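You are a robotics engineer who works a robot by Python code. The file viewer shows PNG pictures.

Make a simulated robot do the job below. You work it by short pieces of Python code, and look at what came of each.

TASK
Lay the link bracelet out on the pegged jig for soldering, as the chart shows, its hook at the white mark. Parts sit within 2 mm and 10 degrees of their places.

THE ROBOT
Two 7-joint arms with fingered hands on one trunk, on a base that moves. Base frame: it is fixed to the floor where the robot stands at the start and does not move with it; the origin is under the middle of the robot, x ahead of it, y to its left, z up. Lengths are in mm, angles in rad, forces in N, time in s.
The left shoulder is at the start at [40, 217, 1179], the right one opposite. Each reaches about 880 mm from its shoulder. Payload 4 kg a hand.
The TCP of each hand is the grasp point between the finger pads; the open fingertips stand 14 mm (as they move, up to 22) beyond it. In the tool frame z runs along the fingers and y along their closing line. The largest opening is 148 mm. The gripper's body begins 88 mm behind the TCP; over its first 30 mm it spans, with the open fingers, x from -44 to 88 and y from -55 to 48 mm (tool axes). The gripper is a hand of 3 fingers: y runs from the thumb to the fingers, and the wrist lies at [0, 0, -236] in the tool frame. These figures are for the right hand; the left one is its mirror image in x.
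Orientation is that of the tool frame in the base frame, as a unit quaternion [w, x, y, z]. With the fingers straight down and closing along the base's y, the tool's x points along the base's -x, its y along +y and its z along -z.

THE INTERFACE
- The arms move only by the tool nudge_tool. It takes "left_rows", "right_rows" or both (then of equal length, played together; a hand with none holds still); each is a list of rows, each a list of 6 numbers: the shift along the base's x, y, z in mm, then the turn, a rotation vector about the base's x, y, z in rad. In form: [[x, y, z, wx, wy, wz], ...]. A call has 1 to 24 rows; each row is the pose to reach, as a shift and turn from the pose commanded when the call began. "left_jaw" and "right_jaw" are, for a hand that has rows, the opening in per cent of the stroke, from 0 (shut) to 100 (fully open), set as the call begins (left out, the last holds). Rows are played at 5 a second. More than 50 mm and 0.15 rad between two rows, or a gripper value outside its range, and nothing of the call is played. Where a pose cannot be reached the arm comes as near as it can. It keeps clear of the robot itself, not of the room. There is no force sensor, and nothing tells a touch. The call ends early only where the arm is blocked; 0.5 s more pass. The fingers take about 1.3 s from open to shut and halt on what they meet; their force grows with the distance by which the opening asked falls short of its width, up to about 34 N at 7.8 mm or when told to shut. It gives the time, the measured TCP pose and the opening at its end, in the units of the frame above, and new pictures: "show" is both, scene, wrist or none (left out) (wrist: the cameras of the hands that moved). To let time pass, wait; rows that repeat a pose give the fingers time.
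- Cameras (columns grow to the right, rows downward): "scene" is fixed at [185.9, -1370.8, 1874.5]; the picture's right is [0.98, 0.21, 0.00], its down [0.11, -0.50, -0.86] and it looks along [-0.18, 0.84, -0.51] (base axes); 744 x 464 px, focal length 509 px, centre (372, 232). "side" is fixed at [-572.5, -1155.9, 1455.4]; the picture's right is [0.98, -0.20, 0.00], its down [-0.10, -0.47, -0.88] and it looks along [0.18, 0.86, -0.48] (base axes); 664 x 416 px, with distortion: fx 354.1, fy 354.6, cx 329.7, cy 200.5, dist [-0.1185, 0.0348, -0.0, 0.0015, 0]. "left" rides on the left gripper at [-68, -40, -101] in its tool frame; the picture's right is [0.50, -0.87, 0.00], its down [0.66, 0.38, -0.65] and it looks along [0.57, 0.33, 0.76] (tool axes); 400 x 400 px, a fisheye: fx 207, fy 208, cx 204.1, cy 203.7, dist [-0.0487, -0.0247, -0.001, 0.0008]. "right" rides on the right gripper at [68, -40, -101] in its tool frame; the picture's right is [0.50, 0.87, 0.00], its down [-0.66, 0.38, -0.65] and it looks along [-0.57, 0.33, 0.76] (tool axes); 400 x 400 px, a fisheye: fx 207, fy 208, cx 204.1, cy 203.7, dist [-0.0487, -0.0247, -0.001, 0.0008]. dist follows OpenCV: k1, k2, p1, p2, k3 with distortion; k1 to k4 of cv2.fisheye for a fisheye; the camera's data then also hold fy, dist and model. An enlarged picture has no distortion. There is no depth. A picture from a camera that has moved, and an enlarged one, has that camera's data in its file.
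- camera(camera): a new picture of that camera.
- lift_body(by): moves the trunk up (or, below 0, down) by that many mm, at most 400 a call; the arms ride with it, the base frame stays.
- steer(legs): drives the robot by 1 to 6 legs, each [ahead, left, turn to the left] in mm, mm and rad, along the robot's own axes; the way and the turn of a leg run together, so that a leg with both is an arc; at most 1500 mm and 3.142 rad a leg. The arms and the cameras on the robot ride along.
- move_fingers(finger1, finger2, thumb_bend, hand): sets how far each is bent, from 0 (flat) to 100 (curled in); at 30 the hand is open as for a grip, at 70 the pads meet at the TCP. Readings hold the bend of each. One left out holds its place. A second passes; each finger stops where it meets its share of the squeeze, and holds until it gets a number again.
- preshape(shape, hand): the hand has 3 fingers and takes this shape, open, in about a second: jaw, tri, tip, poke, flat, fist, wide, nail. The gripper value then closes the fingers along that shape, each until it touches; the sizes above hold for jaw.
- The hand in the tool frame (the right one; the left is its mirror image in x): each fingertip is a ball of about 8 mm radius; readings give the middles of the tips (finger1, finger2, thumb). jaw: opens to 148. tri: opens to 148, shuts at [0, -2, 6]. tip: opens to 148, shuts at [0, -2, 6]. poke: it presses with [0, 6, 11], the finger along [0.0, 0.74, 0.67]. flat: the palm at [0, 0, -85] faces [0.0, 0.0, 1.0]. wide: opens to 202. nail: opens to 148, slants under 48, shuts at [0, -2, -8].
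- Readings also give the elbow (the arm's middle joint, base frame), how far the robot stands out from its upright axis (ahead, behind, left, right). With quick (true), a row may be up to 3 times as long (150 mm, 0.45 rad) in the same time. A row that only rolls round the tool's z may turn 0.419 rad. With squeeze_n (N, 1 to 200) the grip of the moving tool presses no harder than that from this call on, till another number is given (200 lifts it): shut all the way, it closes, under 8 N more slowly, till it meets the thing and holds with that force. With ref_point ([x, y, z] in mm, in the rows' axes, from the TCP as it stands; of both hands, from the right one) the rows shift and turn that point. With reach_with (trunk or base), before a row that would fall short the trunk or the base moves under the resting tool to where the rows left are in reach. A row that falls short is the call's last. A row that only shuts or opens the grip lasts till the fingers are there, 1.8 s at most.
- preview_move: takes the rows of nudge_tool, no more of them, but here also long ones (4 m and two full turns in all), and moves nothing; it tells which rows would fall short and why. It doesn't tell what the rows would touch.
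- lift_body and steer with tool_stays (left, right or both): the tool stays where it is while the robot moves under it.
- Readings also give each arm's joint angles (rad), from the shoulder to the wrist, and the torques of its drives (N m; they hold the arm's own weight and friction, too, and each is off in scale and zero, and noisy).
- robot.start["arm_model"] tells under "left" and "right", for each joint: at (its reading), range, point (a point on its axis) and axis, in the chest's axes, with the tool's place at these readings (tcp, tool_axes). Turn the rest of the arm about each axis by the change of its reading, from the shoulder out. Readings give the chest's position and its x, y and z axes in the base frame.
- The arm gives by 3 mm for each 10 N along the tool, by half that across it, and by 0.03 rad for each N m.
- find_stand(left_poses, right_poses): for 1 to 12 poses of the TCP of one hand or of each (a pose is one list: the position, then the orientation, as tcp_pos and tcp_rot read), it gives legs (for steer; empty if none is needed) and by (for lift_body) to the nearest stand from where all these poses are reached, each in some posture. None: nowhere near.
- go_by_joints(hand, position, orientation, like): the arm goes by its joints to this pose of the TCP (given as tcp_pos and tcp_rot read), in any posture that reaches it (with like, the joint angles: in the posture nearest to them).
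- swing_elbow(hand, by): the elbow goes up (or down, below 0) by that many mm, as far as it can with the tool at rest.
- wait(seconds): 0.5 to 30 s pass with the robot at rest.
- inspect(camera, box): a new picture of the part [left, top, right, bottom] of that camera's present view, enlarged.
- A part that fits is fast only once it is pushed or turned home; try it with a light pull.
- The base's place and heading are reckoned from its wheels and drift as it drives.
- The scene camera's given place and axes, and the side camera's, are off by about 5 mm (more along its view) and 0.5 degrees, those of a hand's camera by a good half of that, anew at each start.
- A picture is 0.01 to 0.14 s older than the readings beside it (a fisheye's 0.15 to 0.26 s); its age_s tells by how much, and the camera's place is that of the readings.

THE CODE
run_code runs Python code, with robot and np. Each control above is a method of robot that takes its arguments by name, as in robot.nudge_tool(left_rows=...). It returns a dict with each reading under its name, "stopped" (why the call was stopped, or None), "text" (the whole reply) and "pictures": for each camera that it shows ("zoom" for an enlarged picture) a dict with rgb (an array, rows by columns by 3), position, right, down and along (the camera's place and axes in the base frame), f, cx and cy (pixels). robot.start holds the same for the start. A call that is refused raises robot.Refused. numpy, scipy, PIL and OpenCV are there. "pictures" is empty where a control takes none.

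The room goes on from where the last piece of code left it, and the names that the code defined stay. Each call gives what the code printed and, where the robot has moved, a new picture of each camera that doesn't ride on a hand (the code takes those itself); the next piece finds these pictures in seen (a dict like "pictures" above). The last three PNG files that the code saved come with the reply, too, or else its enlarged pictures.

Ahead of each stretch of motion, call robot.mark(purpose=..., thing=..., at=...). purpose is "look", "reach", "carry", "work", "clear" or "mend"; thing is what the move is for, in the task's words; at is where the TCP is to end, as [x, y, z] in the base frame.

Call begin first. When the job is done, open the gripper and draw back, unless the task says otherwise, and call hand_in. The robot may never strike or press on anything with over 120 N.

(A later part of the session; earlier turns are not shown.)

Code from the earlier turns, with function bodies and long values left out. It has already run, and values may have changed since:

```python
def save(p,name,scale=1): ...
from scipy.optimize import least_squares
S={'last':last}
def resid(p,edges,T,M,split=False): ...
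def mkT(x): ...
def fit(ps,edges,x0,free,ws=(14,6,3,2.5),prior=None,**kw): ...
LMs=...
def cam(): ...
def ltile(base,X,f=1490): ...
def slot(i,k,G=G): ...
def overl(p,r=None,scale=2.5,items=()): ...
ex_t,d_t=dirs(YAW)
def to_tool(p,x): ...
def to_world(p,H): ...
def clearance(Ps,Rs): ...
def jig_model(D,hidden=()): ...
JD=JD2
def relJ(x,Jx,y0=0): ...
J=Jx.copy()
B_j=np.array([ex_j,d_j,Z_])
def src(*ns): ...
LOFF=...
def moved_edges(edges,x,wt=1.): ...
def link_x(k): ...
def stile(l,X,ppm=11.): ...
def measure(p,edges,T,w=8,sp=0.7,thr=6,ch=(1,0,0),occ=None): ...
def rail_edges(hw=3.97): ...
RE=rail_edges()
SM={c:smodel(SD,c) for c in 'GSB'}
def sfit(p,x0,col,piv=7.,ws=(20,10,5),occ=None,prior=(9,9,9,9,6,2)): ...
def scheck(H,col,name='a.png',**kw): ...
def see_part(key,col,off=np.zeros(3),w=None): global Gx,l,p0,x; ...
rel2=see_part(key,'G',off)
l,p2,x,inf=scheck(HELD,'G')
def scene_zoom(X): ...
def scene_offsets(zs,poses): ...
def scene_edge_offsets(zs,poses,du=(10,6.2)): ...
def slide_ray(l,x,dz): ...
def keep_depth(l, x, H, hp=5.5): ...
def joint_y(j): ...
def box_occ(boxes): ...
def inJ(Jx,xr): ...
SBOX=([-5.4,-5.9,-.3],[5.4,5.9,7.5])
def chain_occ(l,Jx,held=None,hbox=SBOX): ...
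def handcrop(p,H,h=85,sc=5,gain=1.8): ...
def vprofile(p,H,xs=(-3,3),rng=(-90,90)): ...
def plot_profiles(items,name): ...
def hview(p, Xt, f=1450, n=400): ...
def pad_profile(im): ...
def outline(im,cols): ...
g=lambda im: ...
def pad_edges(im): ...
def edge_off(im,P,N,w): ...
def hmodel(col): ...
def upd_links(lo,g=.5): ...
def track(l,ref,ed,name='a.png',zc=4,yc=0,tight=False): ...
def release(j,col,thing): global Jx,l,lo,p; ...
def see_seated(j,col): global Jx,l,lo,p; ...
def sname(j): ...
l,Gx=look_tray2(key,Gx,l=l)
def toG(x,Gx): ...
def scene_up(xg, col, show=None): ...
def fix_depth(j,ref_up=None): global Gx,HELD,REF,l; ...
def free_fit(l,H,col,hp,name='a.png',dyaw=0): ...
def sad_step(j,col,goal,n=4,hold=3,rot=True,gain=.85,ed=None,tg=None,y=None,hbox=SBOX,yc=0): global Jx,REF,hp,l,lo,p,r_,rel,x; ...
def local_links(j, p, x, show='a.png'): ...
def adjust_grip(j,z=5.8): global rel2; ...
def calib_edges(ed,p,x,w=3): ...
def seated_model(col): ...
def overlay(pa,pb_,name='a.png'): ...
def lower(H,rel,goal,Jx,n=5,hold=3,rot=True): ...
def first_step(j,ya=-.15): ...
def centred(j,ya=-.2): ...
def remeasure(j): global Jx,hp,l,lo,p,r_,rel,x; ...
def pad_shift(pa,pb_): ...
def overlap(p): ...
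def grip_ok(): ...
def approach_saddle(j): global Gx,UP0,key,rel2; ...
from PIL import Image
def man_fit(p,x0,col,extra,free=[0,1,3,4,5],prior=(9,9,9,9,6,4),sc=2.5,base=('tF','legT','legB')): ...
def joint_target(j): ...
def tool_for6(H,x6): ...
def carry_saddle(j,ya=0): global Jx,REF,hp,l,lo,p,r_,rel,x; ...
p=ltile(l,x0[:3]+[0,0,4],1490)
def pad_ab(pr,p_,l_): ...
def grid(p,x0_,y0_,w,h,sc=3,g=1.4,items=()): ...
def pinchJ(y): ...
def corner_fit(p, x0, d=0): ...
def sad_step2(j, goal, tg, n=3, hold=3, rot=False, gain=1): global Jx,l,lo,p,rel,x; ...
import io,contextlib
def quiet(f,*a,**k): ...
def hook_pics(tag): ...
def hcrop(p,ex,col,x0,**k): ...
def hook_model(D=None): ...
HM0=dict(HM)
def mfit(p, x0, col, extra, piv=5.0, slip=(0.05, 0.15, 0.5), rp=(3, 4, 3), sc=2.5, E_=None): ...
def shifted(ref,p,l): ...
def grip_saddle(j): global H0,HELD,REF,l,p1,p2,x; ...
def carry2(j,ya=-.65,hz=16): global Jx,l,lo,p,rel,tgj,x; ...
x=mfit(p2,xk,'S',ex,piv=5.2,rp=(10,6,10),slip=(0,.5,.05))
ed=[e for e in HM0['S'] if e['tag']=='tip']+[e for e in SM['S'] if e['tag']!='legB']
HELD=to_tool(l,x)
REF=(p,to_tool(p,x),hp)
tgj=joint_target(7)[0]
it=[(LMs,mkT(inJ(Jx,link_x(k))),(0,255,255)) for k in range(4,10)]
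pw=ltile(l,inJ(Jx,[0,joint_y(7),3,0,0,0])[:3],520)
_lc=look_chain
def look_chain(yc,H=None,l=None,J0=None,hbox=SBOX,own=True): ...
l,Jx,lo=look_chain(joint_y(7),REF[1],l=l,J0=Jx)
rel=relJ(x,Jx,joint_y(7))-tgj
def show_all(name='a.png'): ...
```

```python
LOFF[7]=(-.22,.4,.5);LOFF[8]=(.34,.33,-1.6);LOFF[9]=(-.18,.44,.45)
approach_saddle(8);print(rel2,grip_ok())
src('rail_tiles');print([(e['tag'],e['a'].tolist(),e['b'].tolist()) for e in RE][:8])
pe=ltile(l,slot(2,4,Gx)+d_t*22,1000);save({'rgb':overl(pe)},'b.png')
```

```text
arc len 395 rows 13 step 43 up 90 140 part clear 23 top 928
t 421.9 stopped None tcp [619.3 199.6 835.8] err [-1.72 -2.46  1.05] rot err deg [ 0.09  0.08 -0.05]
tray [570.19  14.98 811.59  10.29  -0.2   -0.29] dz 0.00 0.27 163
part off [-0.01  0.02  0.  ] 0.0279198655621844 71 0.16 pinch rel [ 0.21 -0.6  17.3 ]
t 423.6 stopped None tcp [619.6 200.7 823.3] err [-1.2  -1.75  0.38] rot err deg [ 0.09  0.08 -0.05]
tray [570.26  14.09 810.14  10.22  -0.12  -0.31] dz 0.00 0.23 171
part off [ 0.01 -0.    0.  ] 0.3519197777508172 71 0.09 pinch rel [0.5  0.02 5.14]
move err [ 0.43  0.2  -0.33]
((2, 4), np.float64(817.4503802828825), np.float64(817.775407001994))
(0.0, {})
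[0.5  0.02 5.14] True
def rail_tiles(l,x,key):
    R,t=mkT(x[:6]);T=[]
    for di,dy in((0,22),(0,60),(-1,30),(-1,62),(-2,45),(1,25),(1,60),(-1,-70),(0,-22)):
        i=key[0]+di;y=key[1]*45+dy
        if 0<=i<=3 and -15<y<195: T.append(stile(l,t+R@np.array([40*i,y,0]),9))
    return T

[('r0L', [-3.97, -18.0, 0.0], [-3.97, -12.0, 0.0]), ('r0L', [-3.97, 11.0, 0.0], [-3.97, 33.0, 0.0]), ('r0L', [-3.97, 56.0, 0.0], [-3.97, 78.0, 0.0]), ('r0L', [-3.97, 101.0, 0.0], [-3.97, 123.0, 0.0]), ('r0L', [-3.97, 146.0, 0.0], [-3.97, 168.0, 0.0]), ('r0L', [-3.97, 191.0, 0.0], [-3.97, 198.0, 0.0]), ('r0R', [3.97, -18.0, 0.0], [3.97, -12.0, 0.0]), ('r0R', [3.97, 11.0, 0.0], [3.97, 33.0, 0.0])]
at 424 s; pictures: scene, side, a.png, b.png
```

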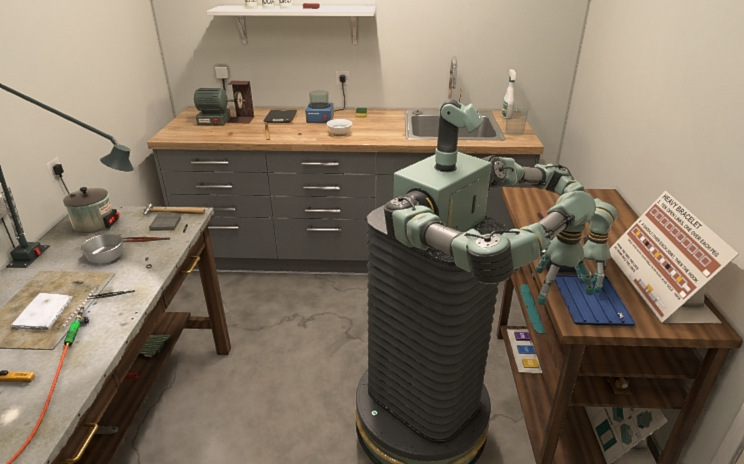

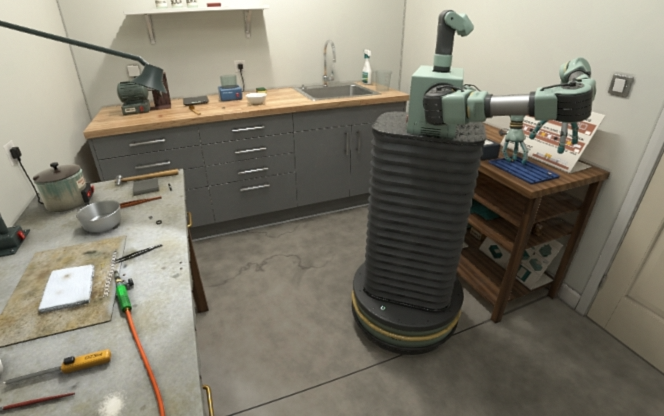

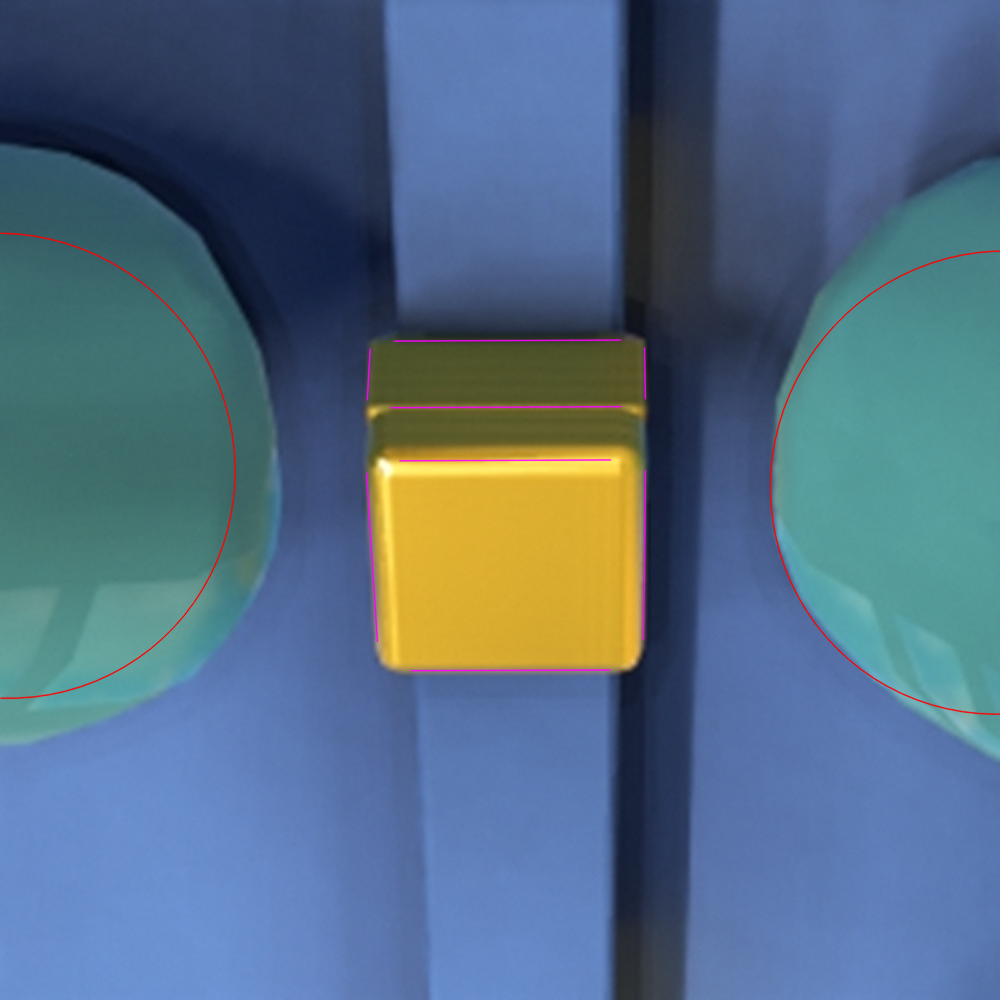

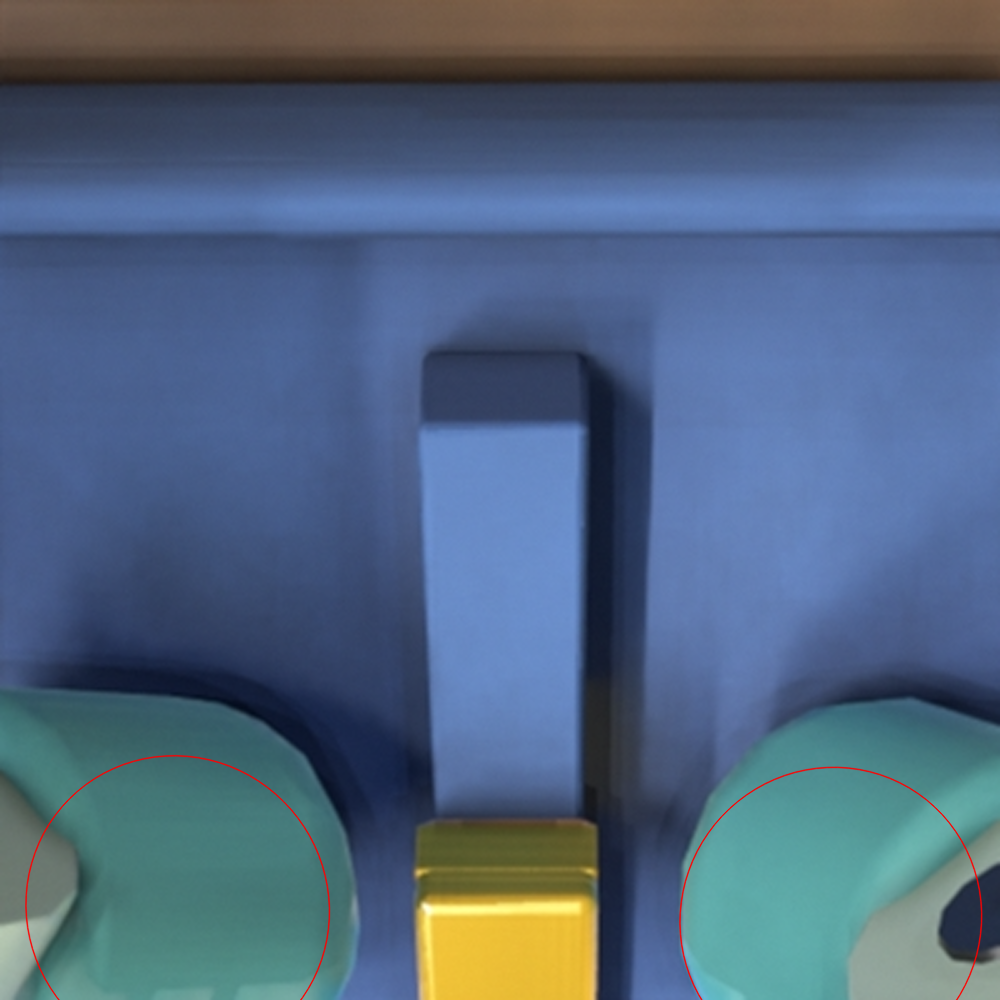

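```python
grip_saddle(8)
Image.fromarray(grid(p2,320,300,360,400,g=1.3)).save('c.png')
```

```text
t 425.0 None bend [66.0, 42.0, 67.0] tips [[-13.9, 8.1, 6.1], [0.2, -13.7, 5.8]] dist 25.96
t 426.5 bend [67.0, 42.0, 67.0] tips [[-12.0, 6.3, 6.0], [0.2, -13.7, 5.8]] dist 23.43 [619.7, 200.7, 823.5]
gap 8.6
held moved: tips [ 1.08 -0.27 -0.01] top [ 1.07 -0.29 -0.01] [ 3.05  0.13 -0.09] 35 0.16 {'tL': (-0.0, 1), 'tF': (-0.0, 10), 'legB': (1.5, 8), 'legT': (0.0, 11)}
t 427.8 stopped None tcp [619.5 200.5 828. ] err [-1.3  -1.95  1.48] rot err deg [ 0.09  0.08 -0.05]
gap 9.2
held moved: tips [-0.24  0.04  0.  ] top [-0.24  0.02  0.  ] [0.51 0.19 0.02] 40 0.16 {'tL': (-0.1, 2), 'tF': (0.1, 10), 'legB': (0.5, 11), 'legT': (0.0, 11), 'legVL': (0.0, 1)}
pinch height 5.139631026294296 5.25227752154151 pads [[-4.5, 1.9], [-0.3, -0.1]] tilt [ 3.85  0.37 -0.07] overlap 0.7715760382711432
at 428 s; pictures: scene, side, a.png, b.png, c.png
```

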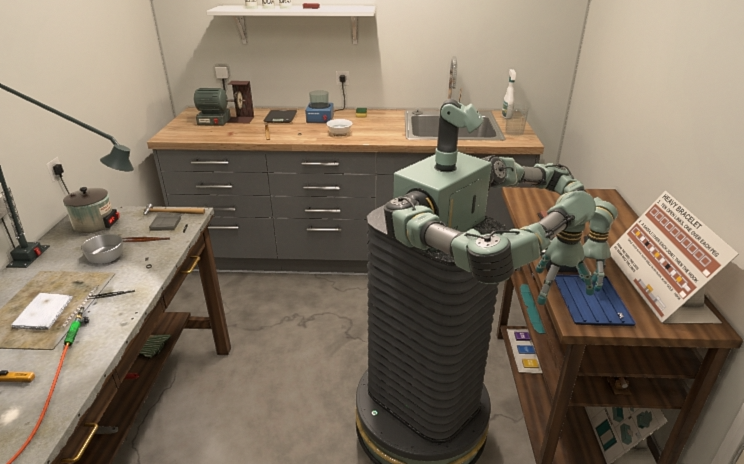

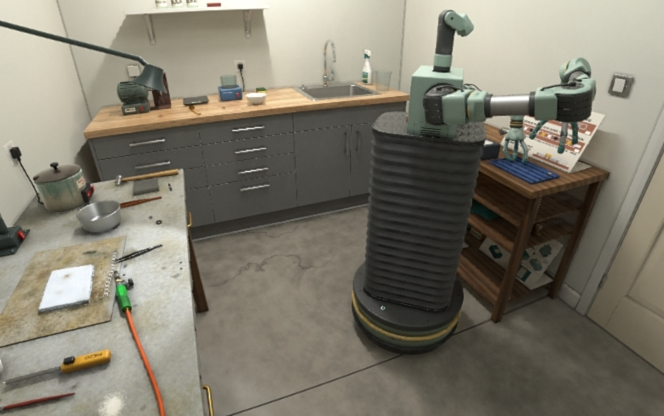

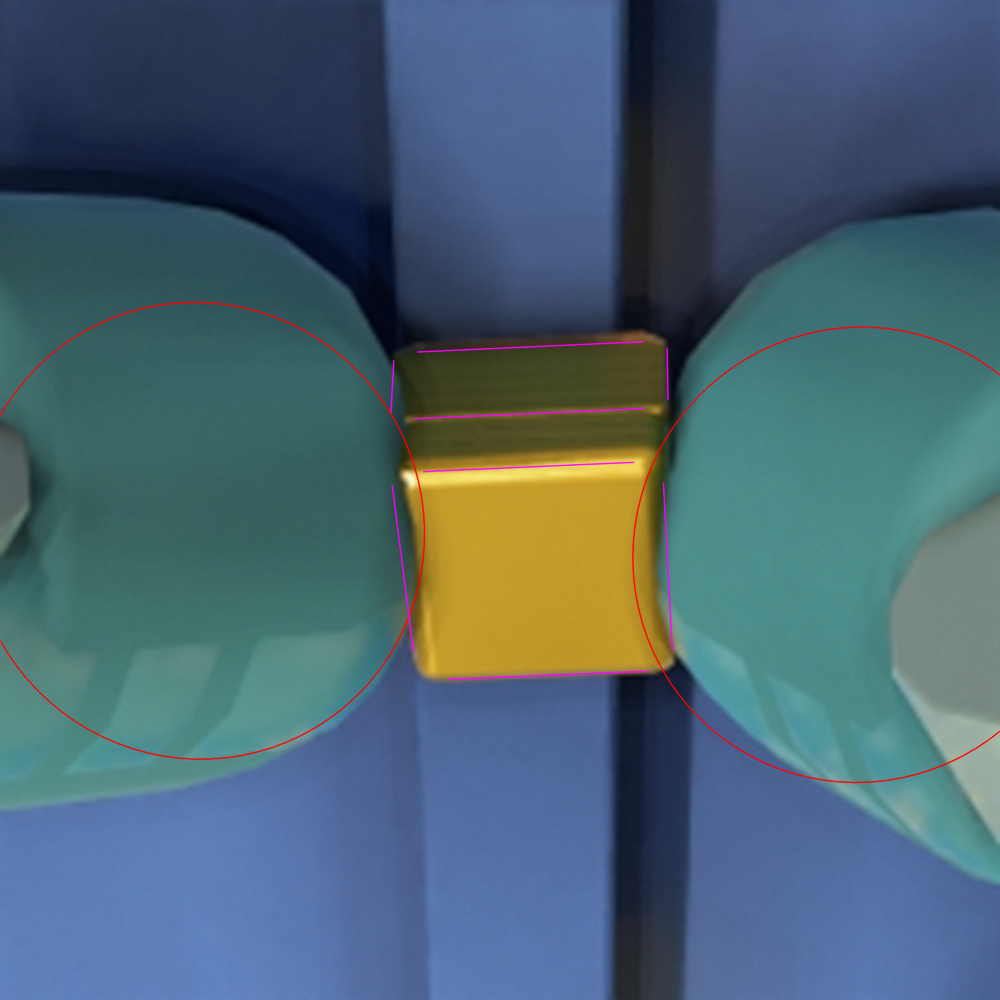

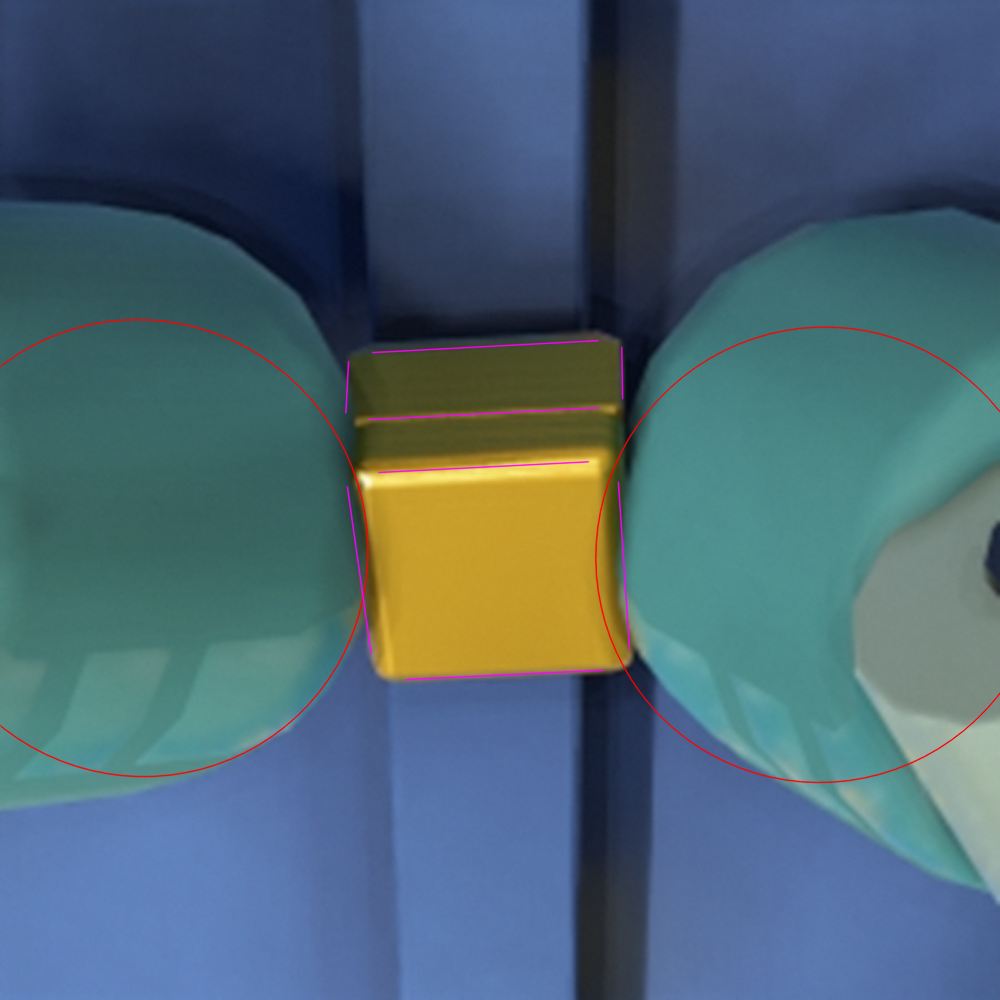

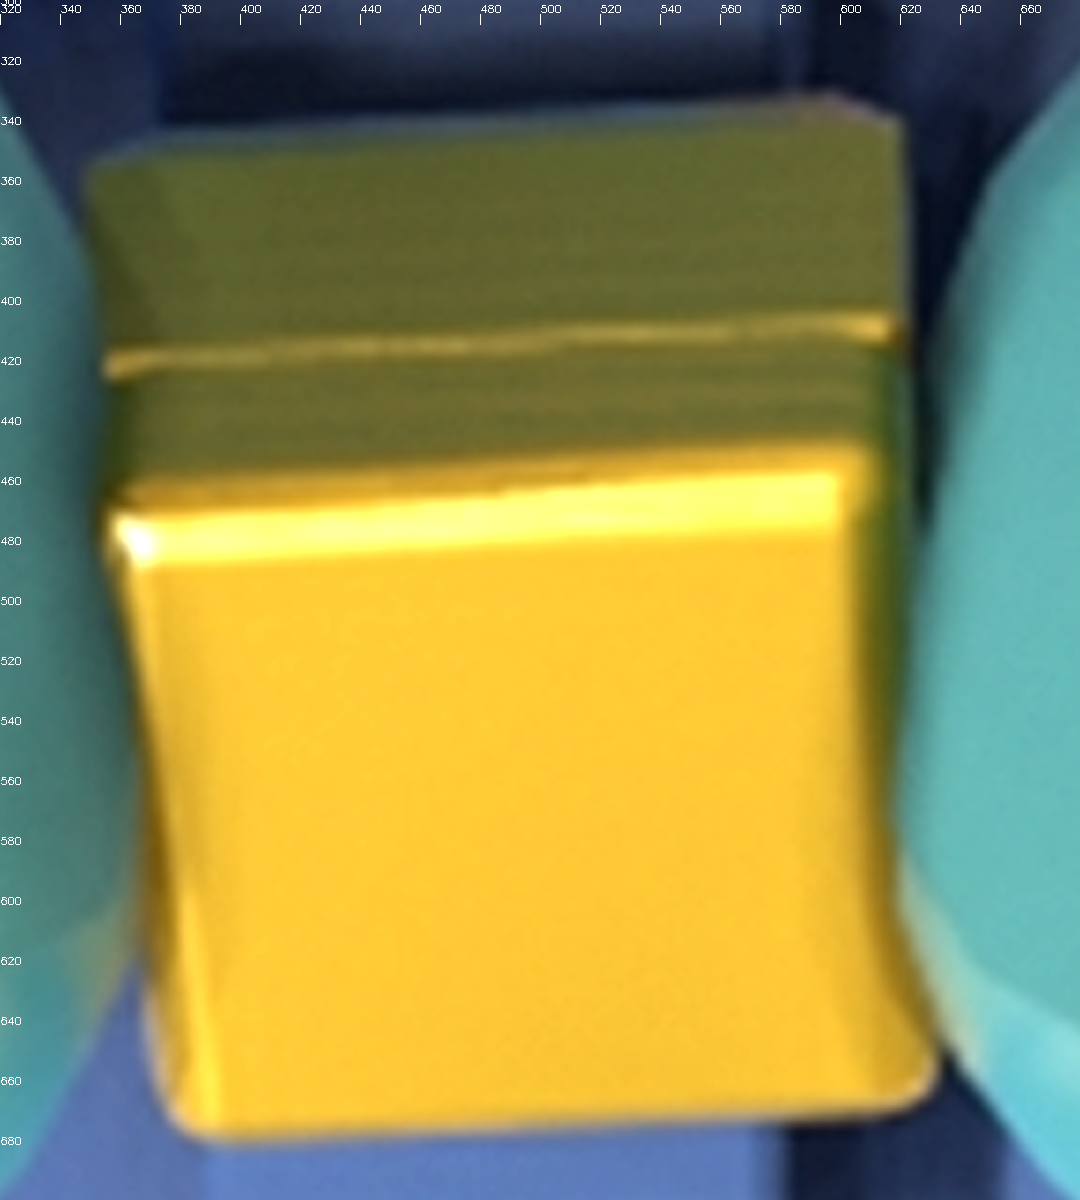

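```python
ed=[e for e in HM0['G'] if e['tag']=='tip']+[e for e in SM['G'] if e['tag']!='legB'];S['roll']=0
R,t=mkT(np.r_[J[:4],0,0]);Pt,Rt_=tool_for6(HELD,np.r_[t+R@np.array([0,joint_y(8)-.6,8]),J[3]-.6,0,0]);c_=clearance([Pt],[Rt_]);print('clear',c_,J);assert c_>10
carry2(8,-.6);show_all()
Image.fromarray(grid(p,320,300,360,400,g=1.1)).save('c.png')
```

```text
clear 16.727027141291625 [515.91 670.51 828.    11.71   0.     0.  ]
arc len 387 rows 12 step 47 up 140 110 part clear 22 top 935
t 431.1 stopped None tcp [553.4 486.9 856. ] err [-1.35 -1.81  0.47] rot err deg [ 0.1  -0.    0.13]
starts [(364, -1.29), (361, -1.27), (322, 0.71)]
L6 [-0.14  0.46  0.79] n65  L7 [-0.09  0.33  0.99] n65  L8 [ 0.23  0.29 -0.75] n97  L9 [-0.23  0.53 -0.41] n38
chain [515.96 669.2  827.98  11.55   0.19   0.21] 364 0.35
REL [ 0.93 -1.   16.23  0.22 -0.18 -0.08] target (array([-0.03,  0.39,  0.  , -0.58,  0.  ,  0.  ]), np.float64(0.37839482993363305), np.float64(0.4696688976092938)) pads [[0.0, 0.6], [-0.3, -0.1]] overlap 0.7787527328216592 gap 9.2
at 431 s; pictures: scene, side, a.png, c.png
```

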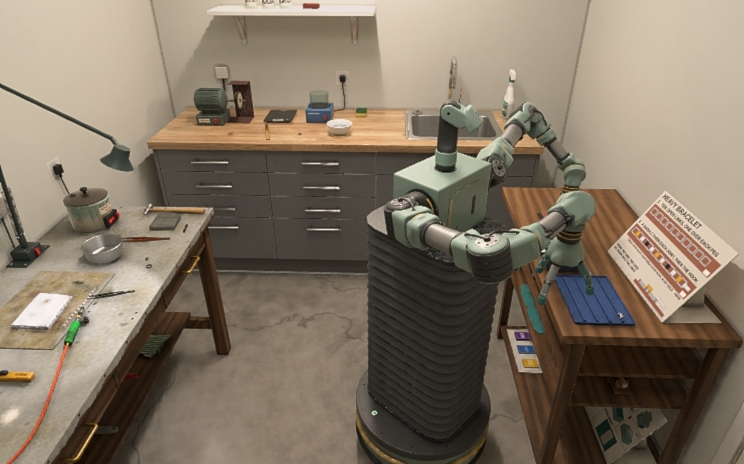

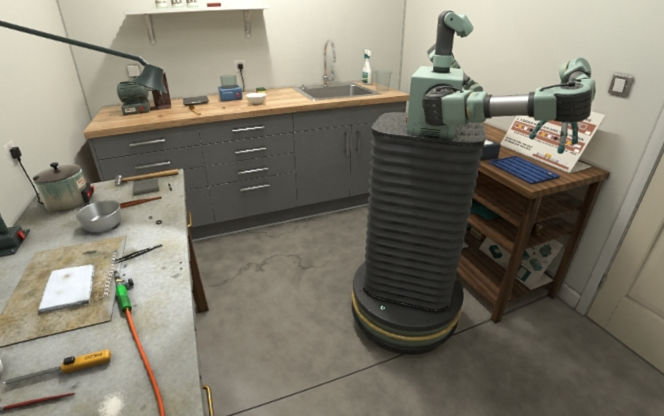

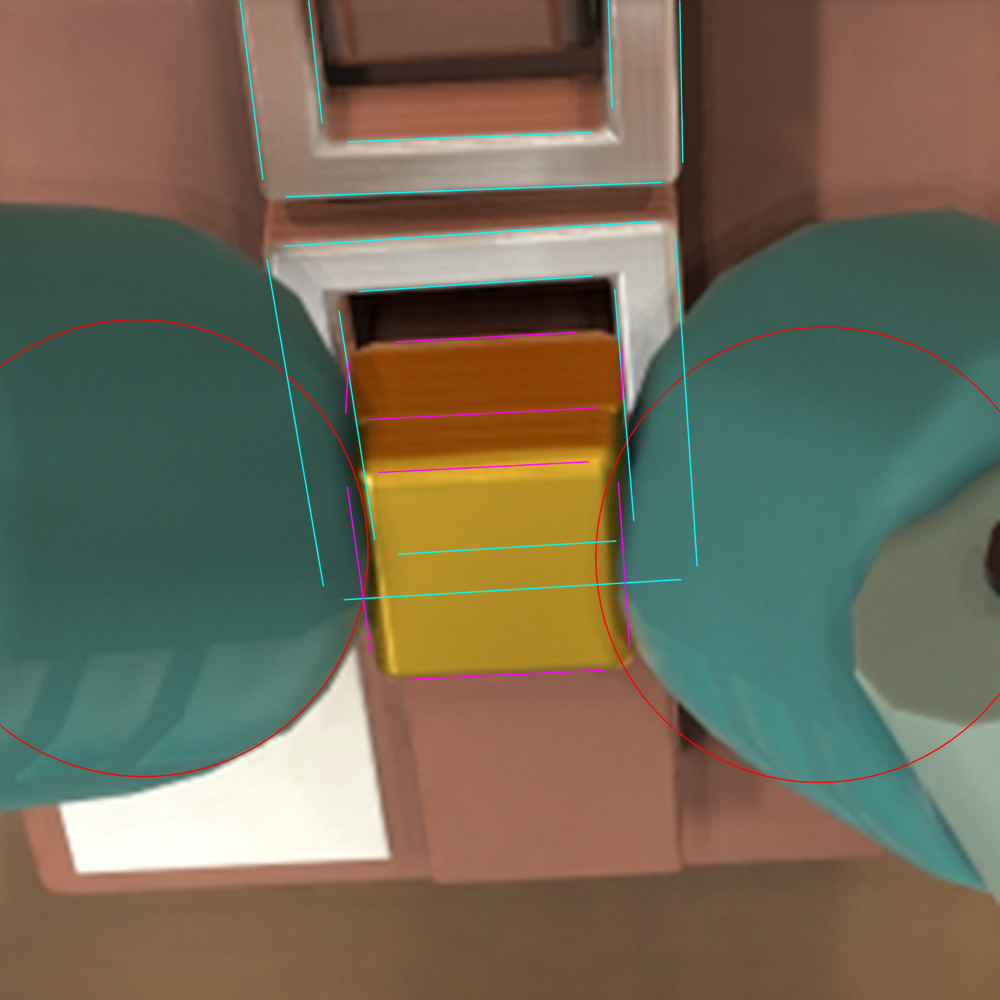

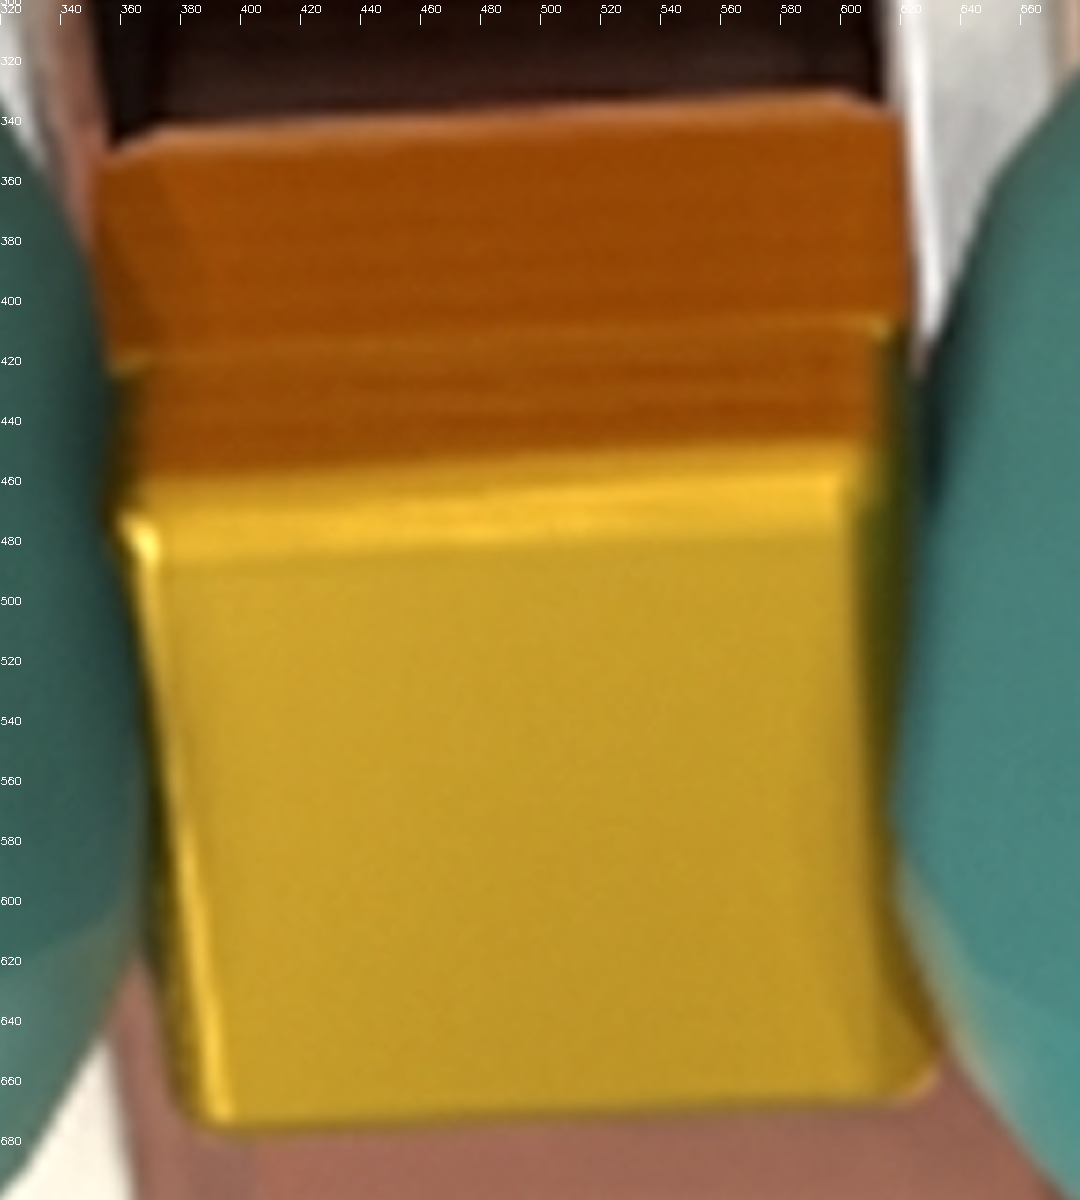

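```python
def _lc(yc,H=None,l=None,J0=None,hbox=SBOX,own=True):
    l=l or cam();J0=(J if J0 is None else J0).copy();hw=to_world(l,H) if H is not None else None;R,t=mkT(J0)
    ks=[k for k in range(10) if -70<-21*k-yc<S.get('ymax',60)];TK=[stile(l,t+R@np.array([0,-21*k,3]),10.5) for k in ks]
    TS=[ltile(l,t+R@np.array([sx,yc+y,-4.]),f_) for sx,y,f_ in[(-24,35,900),(24,35,900),(-20,-70,1200),(20,-70,1200),(-24,75,700),(24,75,700)] if -235<yc+y<50 and y<S.get('ymax',60)]
    if yc<-100: TS.append(ltile(l,t+R@np.array([-12,-212,-4.]),1450))
    ej=[e for e in jig_model(JD,range(10))];EK=[moved_edges(LMs,link_x(k)) for k in ks];x=J0.copy()
    for w,free in((26,[0,1]),(13,[0,1,2]),(6,[0,1,2,3]),(3.5,[0,1,2,3,4,5]),(2.5,[0,1,2,3,4,5])):
        occ=chain_occ(l,x,hw,hbox)
        Mk=[measure(p,e,mkT(x),w*min(1,p['f']/1100),occ=occ) for p,e in zip(TK,EK)];Ms=[measure(p,ej,mkT(x),min(w,12),sp=1.2,thr=4,occ=occ) for p in TS] if w<20 else []
        def f(v):
            y=x.copy();y[free]=v;T=mkT(y)
            # the prior is taken about the place worked at, not about the far origin
            d=y-J0;d[:3]=(T[0]@np.array([0,yc,0])+T[1])-(R@np.array([0,yc,0])+t)
            return np.concatenate([resid(p,e,T,M)*.6 for p,e,M in zip(TK,EK,Mk)]+[resid(p,ej,T,M) for p,M in zip(TS,Ms)]+[d/[4,4,2,.3,.15,.15]])
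        s=least_squares(f,x[free],loss='soft_l1' if w>5 else 'cauchy',f_scale=max(.5,w/6));x[free]=s.x
    out={}
    if own:
        for k,p in zip(ks,TK):
            xk,inf=fit(p,LMs,inJ(x,link_x(k)),[0,1,3],ws=(5,2.5),occ=occ,prior=[.5,.5,1,1,1,1])
            if inf['n']>30: r_=relJ(xk,x,-21*k);out[k]=(r_[[0,1,3]],inf['n'],inf['med'])
        print('  '.join('L%d %s n%d'%(k,np.round(v[0],2),v[1]) for k,v in out.items()))
    print('chain',x,len(s.fun),round(float(np.median(np.abs(s.fun))),2));S['TK']=dict(zip(ks,TK));S['occ']=occ;return l,x,out
LOFF[5]=(.15,-.05,.85);LOFF[6]=(-.18,.54,.15);LOFF[7]=(-.17,.37,.8);LOFF[8]=(.27,.31,-1.);LOFF[4]=(.15,.03,3.2);LOFF[3]=(.28,.22,-.45)
for ym in(60,100,125):
    S['ymax']=ym;l_,J_,lo_=look_chain(joint_y(8),HELD,l=l,J0=Jx);print(ym,relJ(x,J_,joint_y(8)))
```

```text
starts [(365, -0.03), (286, -4.44), (362, 0.05)]
L6 [-0.15  0.49  0.7 ] n66  L7 [-0.06  0.3   1.18] n65  L8 [ 0.07  0.31 -1.13] n97  L9 [-0.3   0.52 -0.51] n38
chain [515.89 669.16 827.98  11.59   0.21   0.26] 365 0.34
60 [ 0.85 -0.58 16.29 -0.39 -0.2  -0.12]
starts [(565, -0.07), (453, -4.38), (562, 0.0)]
L4 [-0.    0.12  3.23] n69  L5 [ 0.18 -0.11  1.47] n68  L6 [-0.1   0.57  0.43] n67  L7 [-0.05  0.31  1.07] n65  L8 [ 0.04  0.3  -1.24] n97  L9 [-0.37  0.52 -0.63] n38
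chain [515.58 669.05 827.88  11.71   0.2    0.26] 565 0.21
100 [ 0.8  -0.55 16.35 -0.52 -0.19 -0.12]
starts [(584, -0.04), (480, -4.31), (581, 0.0)]
L4 [-0.01  0.08  3.3 ] n69  L5 [ 0.18 -0.15  1.52] n67  L6 [-0.09  0.55  0.43] n67  L7 [-0.05  0.29  1.06] n65  L8 [ 0.04  0.3  -1.24] n97  L9 [-0.36  0.51 -0.58] n38
chain [515.57 669.08 827.9   11.72   0.19   0.23] 584 0.23
125 [ 0.81 -0.58 16.3  -0.52 -0.18 -0.09]
at 431 s; pictures: 2862_zoom.png, 2863_zoom.png, 2864_zoom.png
```

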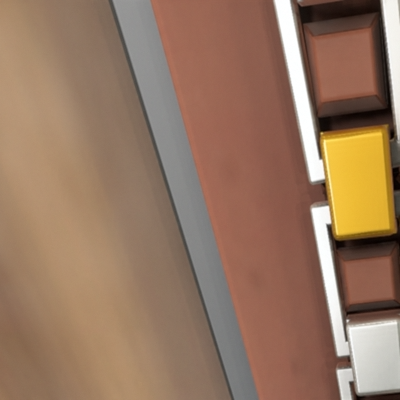

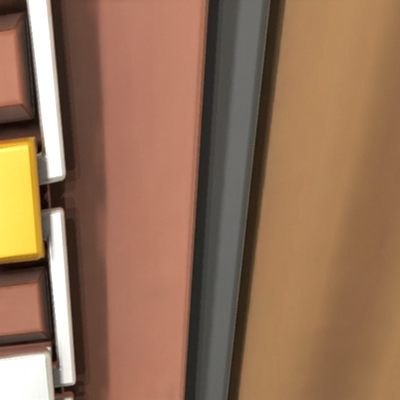

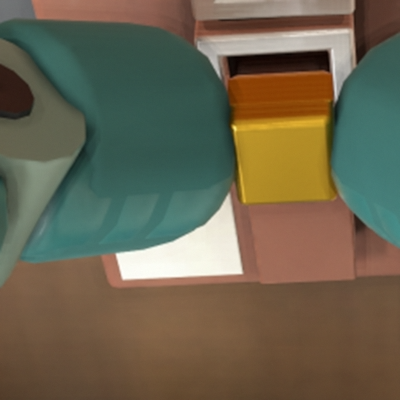

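```python
S['ymax']=100;Jx=J_;LOFF[8]=(.15,.31,-1.15);LOFF[9]=(-.22,.47,.2)
x[:3]+=np.array([.05,0,-.08])@B_j;hp=5.35;REF=(p,to_tool(p,x),hp);tgj=joint_target(8)[0];rel=relJ(x,Jx,joint_y(8))-tgj;print(tgj,rel)
sad_step2(8,[0,-.58,8.7],tgj,n=7,hold=2,rot=True,gain=.8);local_links(8,p,x,None);print(S['last']['left_finger_gap']);show_all()
```

```text
[-0.11  0.39  0.   -0.47  0.    0.  ] [ 0.96 -0.97 16.22 -0.04 -0.18 -0.09]
t 433.0 stopped None tcp [553.1 487.6 848.7] err [-0.83 -1.24  0.7 ] rot err deg [-0.06 -0.13  0.08]
starts [(525, -0.21), (527, -0.06), (451, 1.67)]
L4 [0.08 0.03 3.71] n69  L5 [ 0.27 -0.14  1.54] n67  L6 [-0.05  0.59  0.37] n67  L7 [-0.05  0.35  0.81] n66  L8 [ 0.1   0.35 -1.26] n70
chain [514.9  668.88 828.46  11.81   0.14   0.08] 527 0.27
REL [-0.82 -0.77  9.08 -0.03 -0.19  0.06] arm err [-1.01 -0.11  0.38] pads [[1.2, -0.5], [-0.3, -0.2]] overlap 0.7790568250239289 pinch [-1.26 -0.1  14.26]
link y {8: {'oF': 0.27, 'iF': 0.37}, 9: {'oF': 0.3}} table 0.31 0.47
9.2
at 433 s; pictures: scene, side, a.png
```

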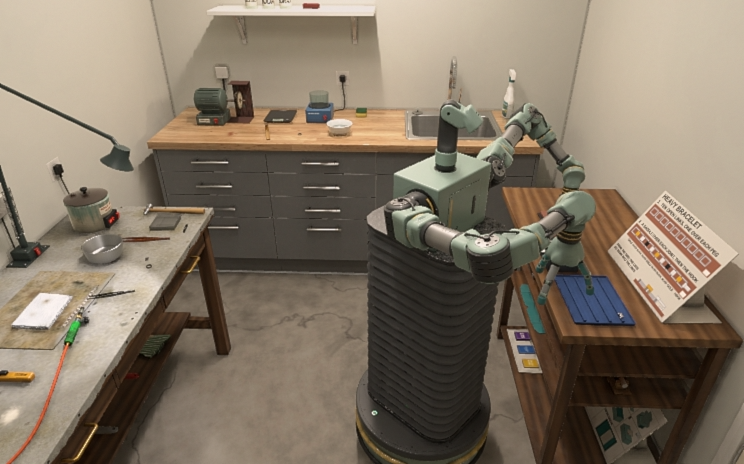

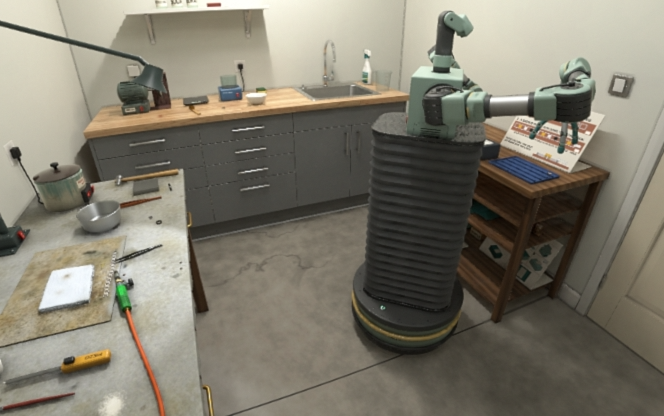

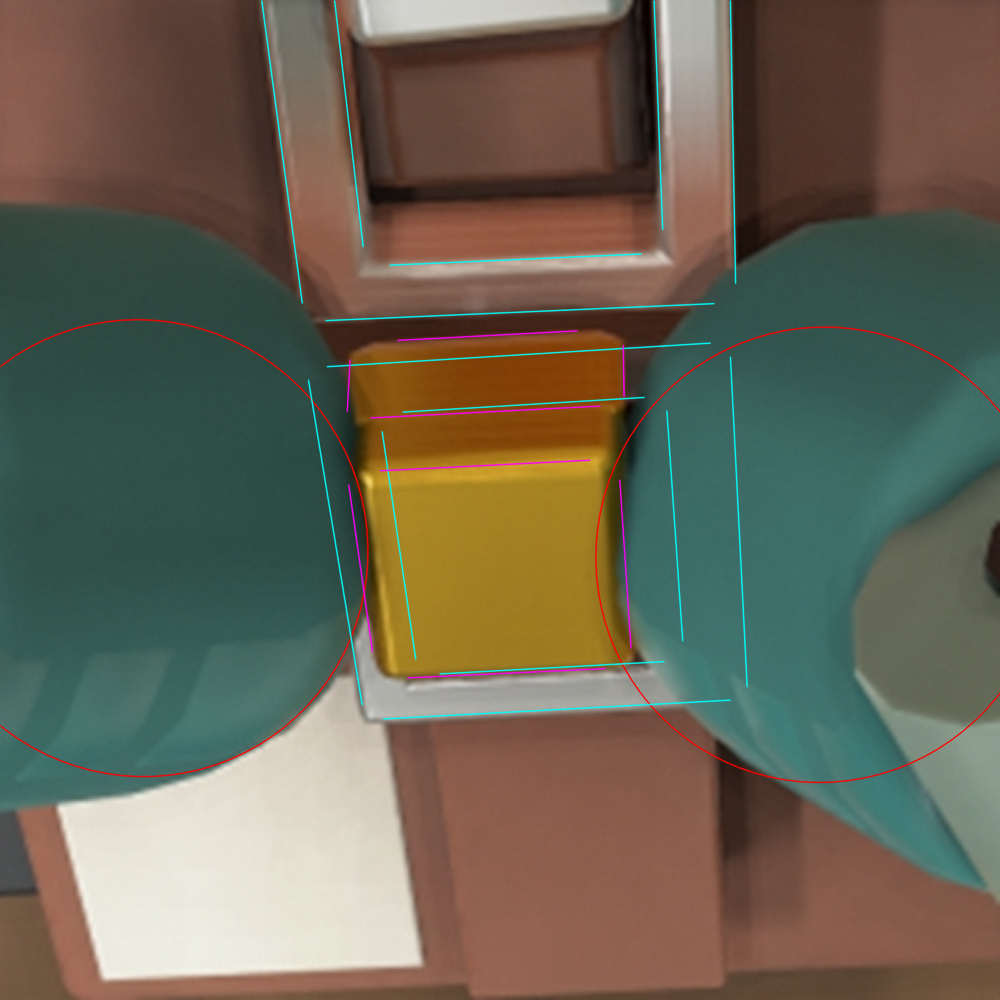

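```python
sad_step2(8,[0,-.62,8.55],tgj,n=3,hold=3,gain=.75);local_links(8,p,x,None);print(S['last']['left_finger_gap']);show_all()
```

```text
t 434.3 stopped None tcp [553.2 487.6 848.7] err [-1.31 -1.48  1.23] rot err deg [-0.06 -0.13  0.08]
starts [(521, -0.02), (525, 0.03), (450, 2.01)]
L4 [0.04 0.01 3.83] n69  L5 [ 0.21 -0.15  1.55] n67  L6 [-0.09  0.55  0.4 ] n67  L7 [-0.1   0.28  0.85] n65  L8 [-0.02  0.37 -1.31] n69
chain [514.5  668.83 828.93  11.82   0.11   0.26] 525 0.25
REL [-0.38 -0.82  8.63 -0.04 -0.16 -0.12] arm err [-0.17 -0.17  0.08] pads [[1.2, -0.4], [-0.4, -0.2]] overlap 0.7858767604518739 pinch [-0.83 -0.16 13.81]
link y {8: {'oF': 0.72, 'iF': 0.32}, 9: {'oF': 0.26}} table 0.31 0.47
9.2
at 434 s; pictures: scene, side, a.png
```

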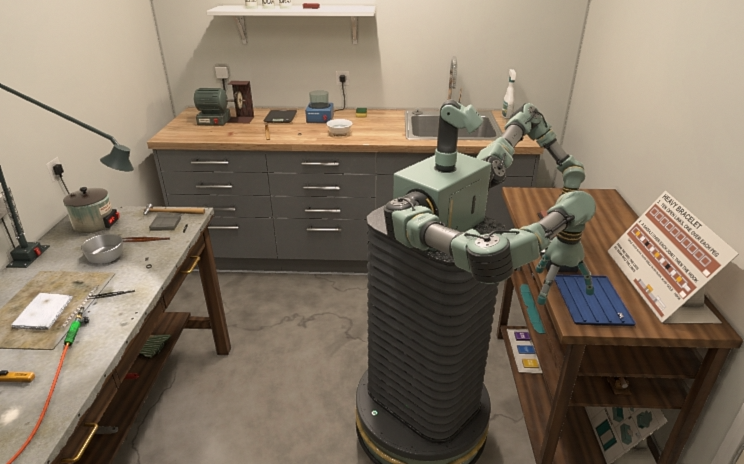

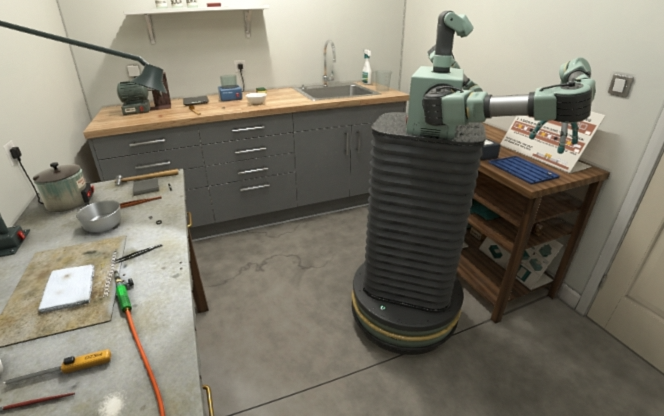

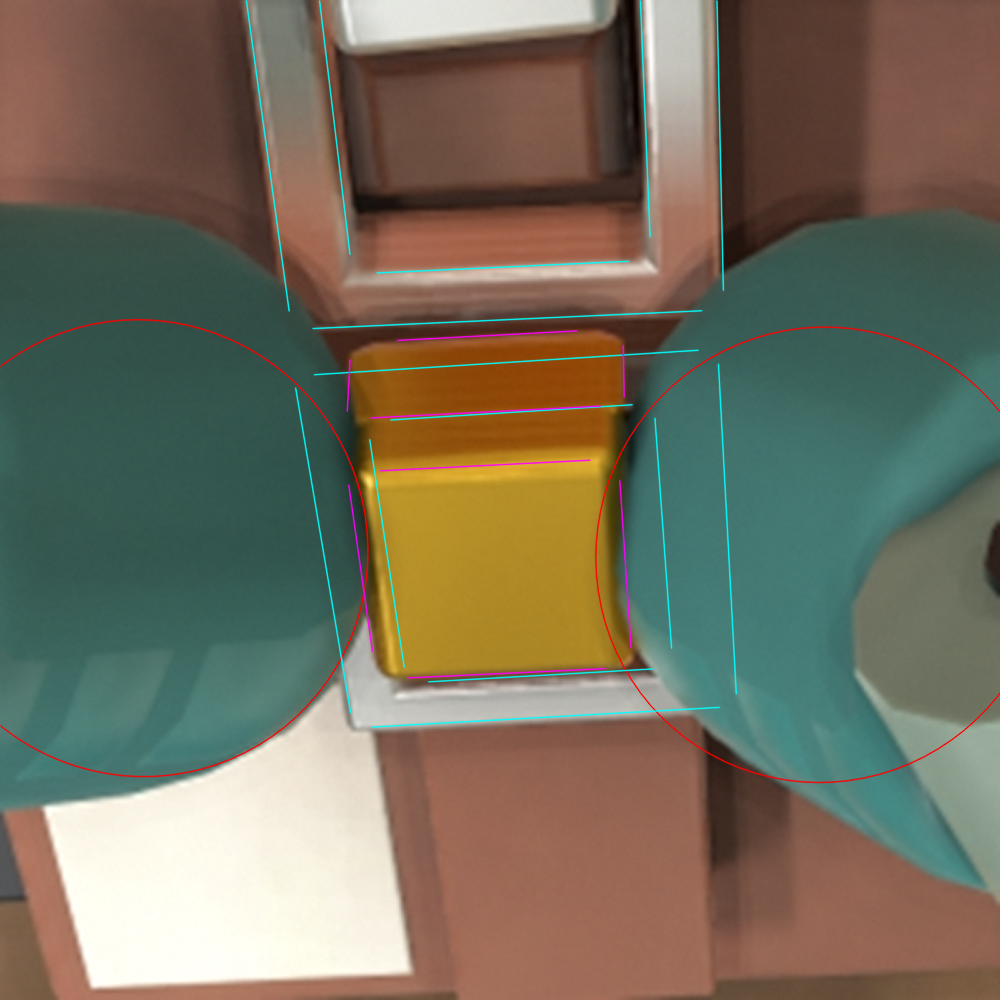

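```python
xs=release(8,'G',sname(8))
```

```text
t 435.7 None bend [65.0, 42.0, 65.0] tips [[-14.5, 9.1, 6.1], [-0.8, -17.1, 6.0]] dist 29.57
starts [(541, 0.02), (547, -0.05), (537, 0.1)]
L4 [0.02 0.13 3.9 ] n69  L5 [ 0.2  -0.23  1.51] n67  L6 [-0.08  0.4   0.53] n66  L7 [-0.1   0.39  0.75] n66  L8 [ 0.04  0.43 -1.32] n55  L9 [-0.1   0.42 -0.24] n41
chain [514.59 668.8  828.81  11.8    0.07   0.25] 547 0.32
seated [-0.06 -0.44  0.3  -0.13  0.   -0.  ] 33 0.18 {'tL': (0.0, 11), 'tF': (0.1, 10), 'band': (0.4, 12)}
at 436 s; pictures: scene, side, a.png
```

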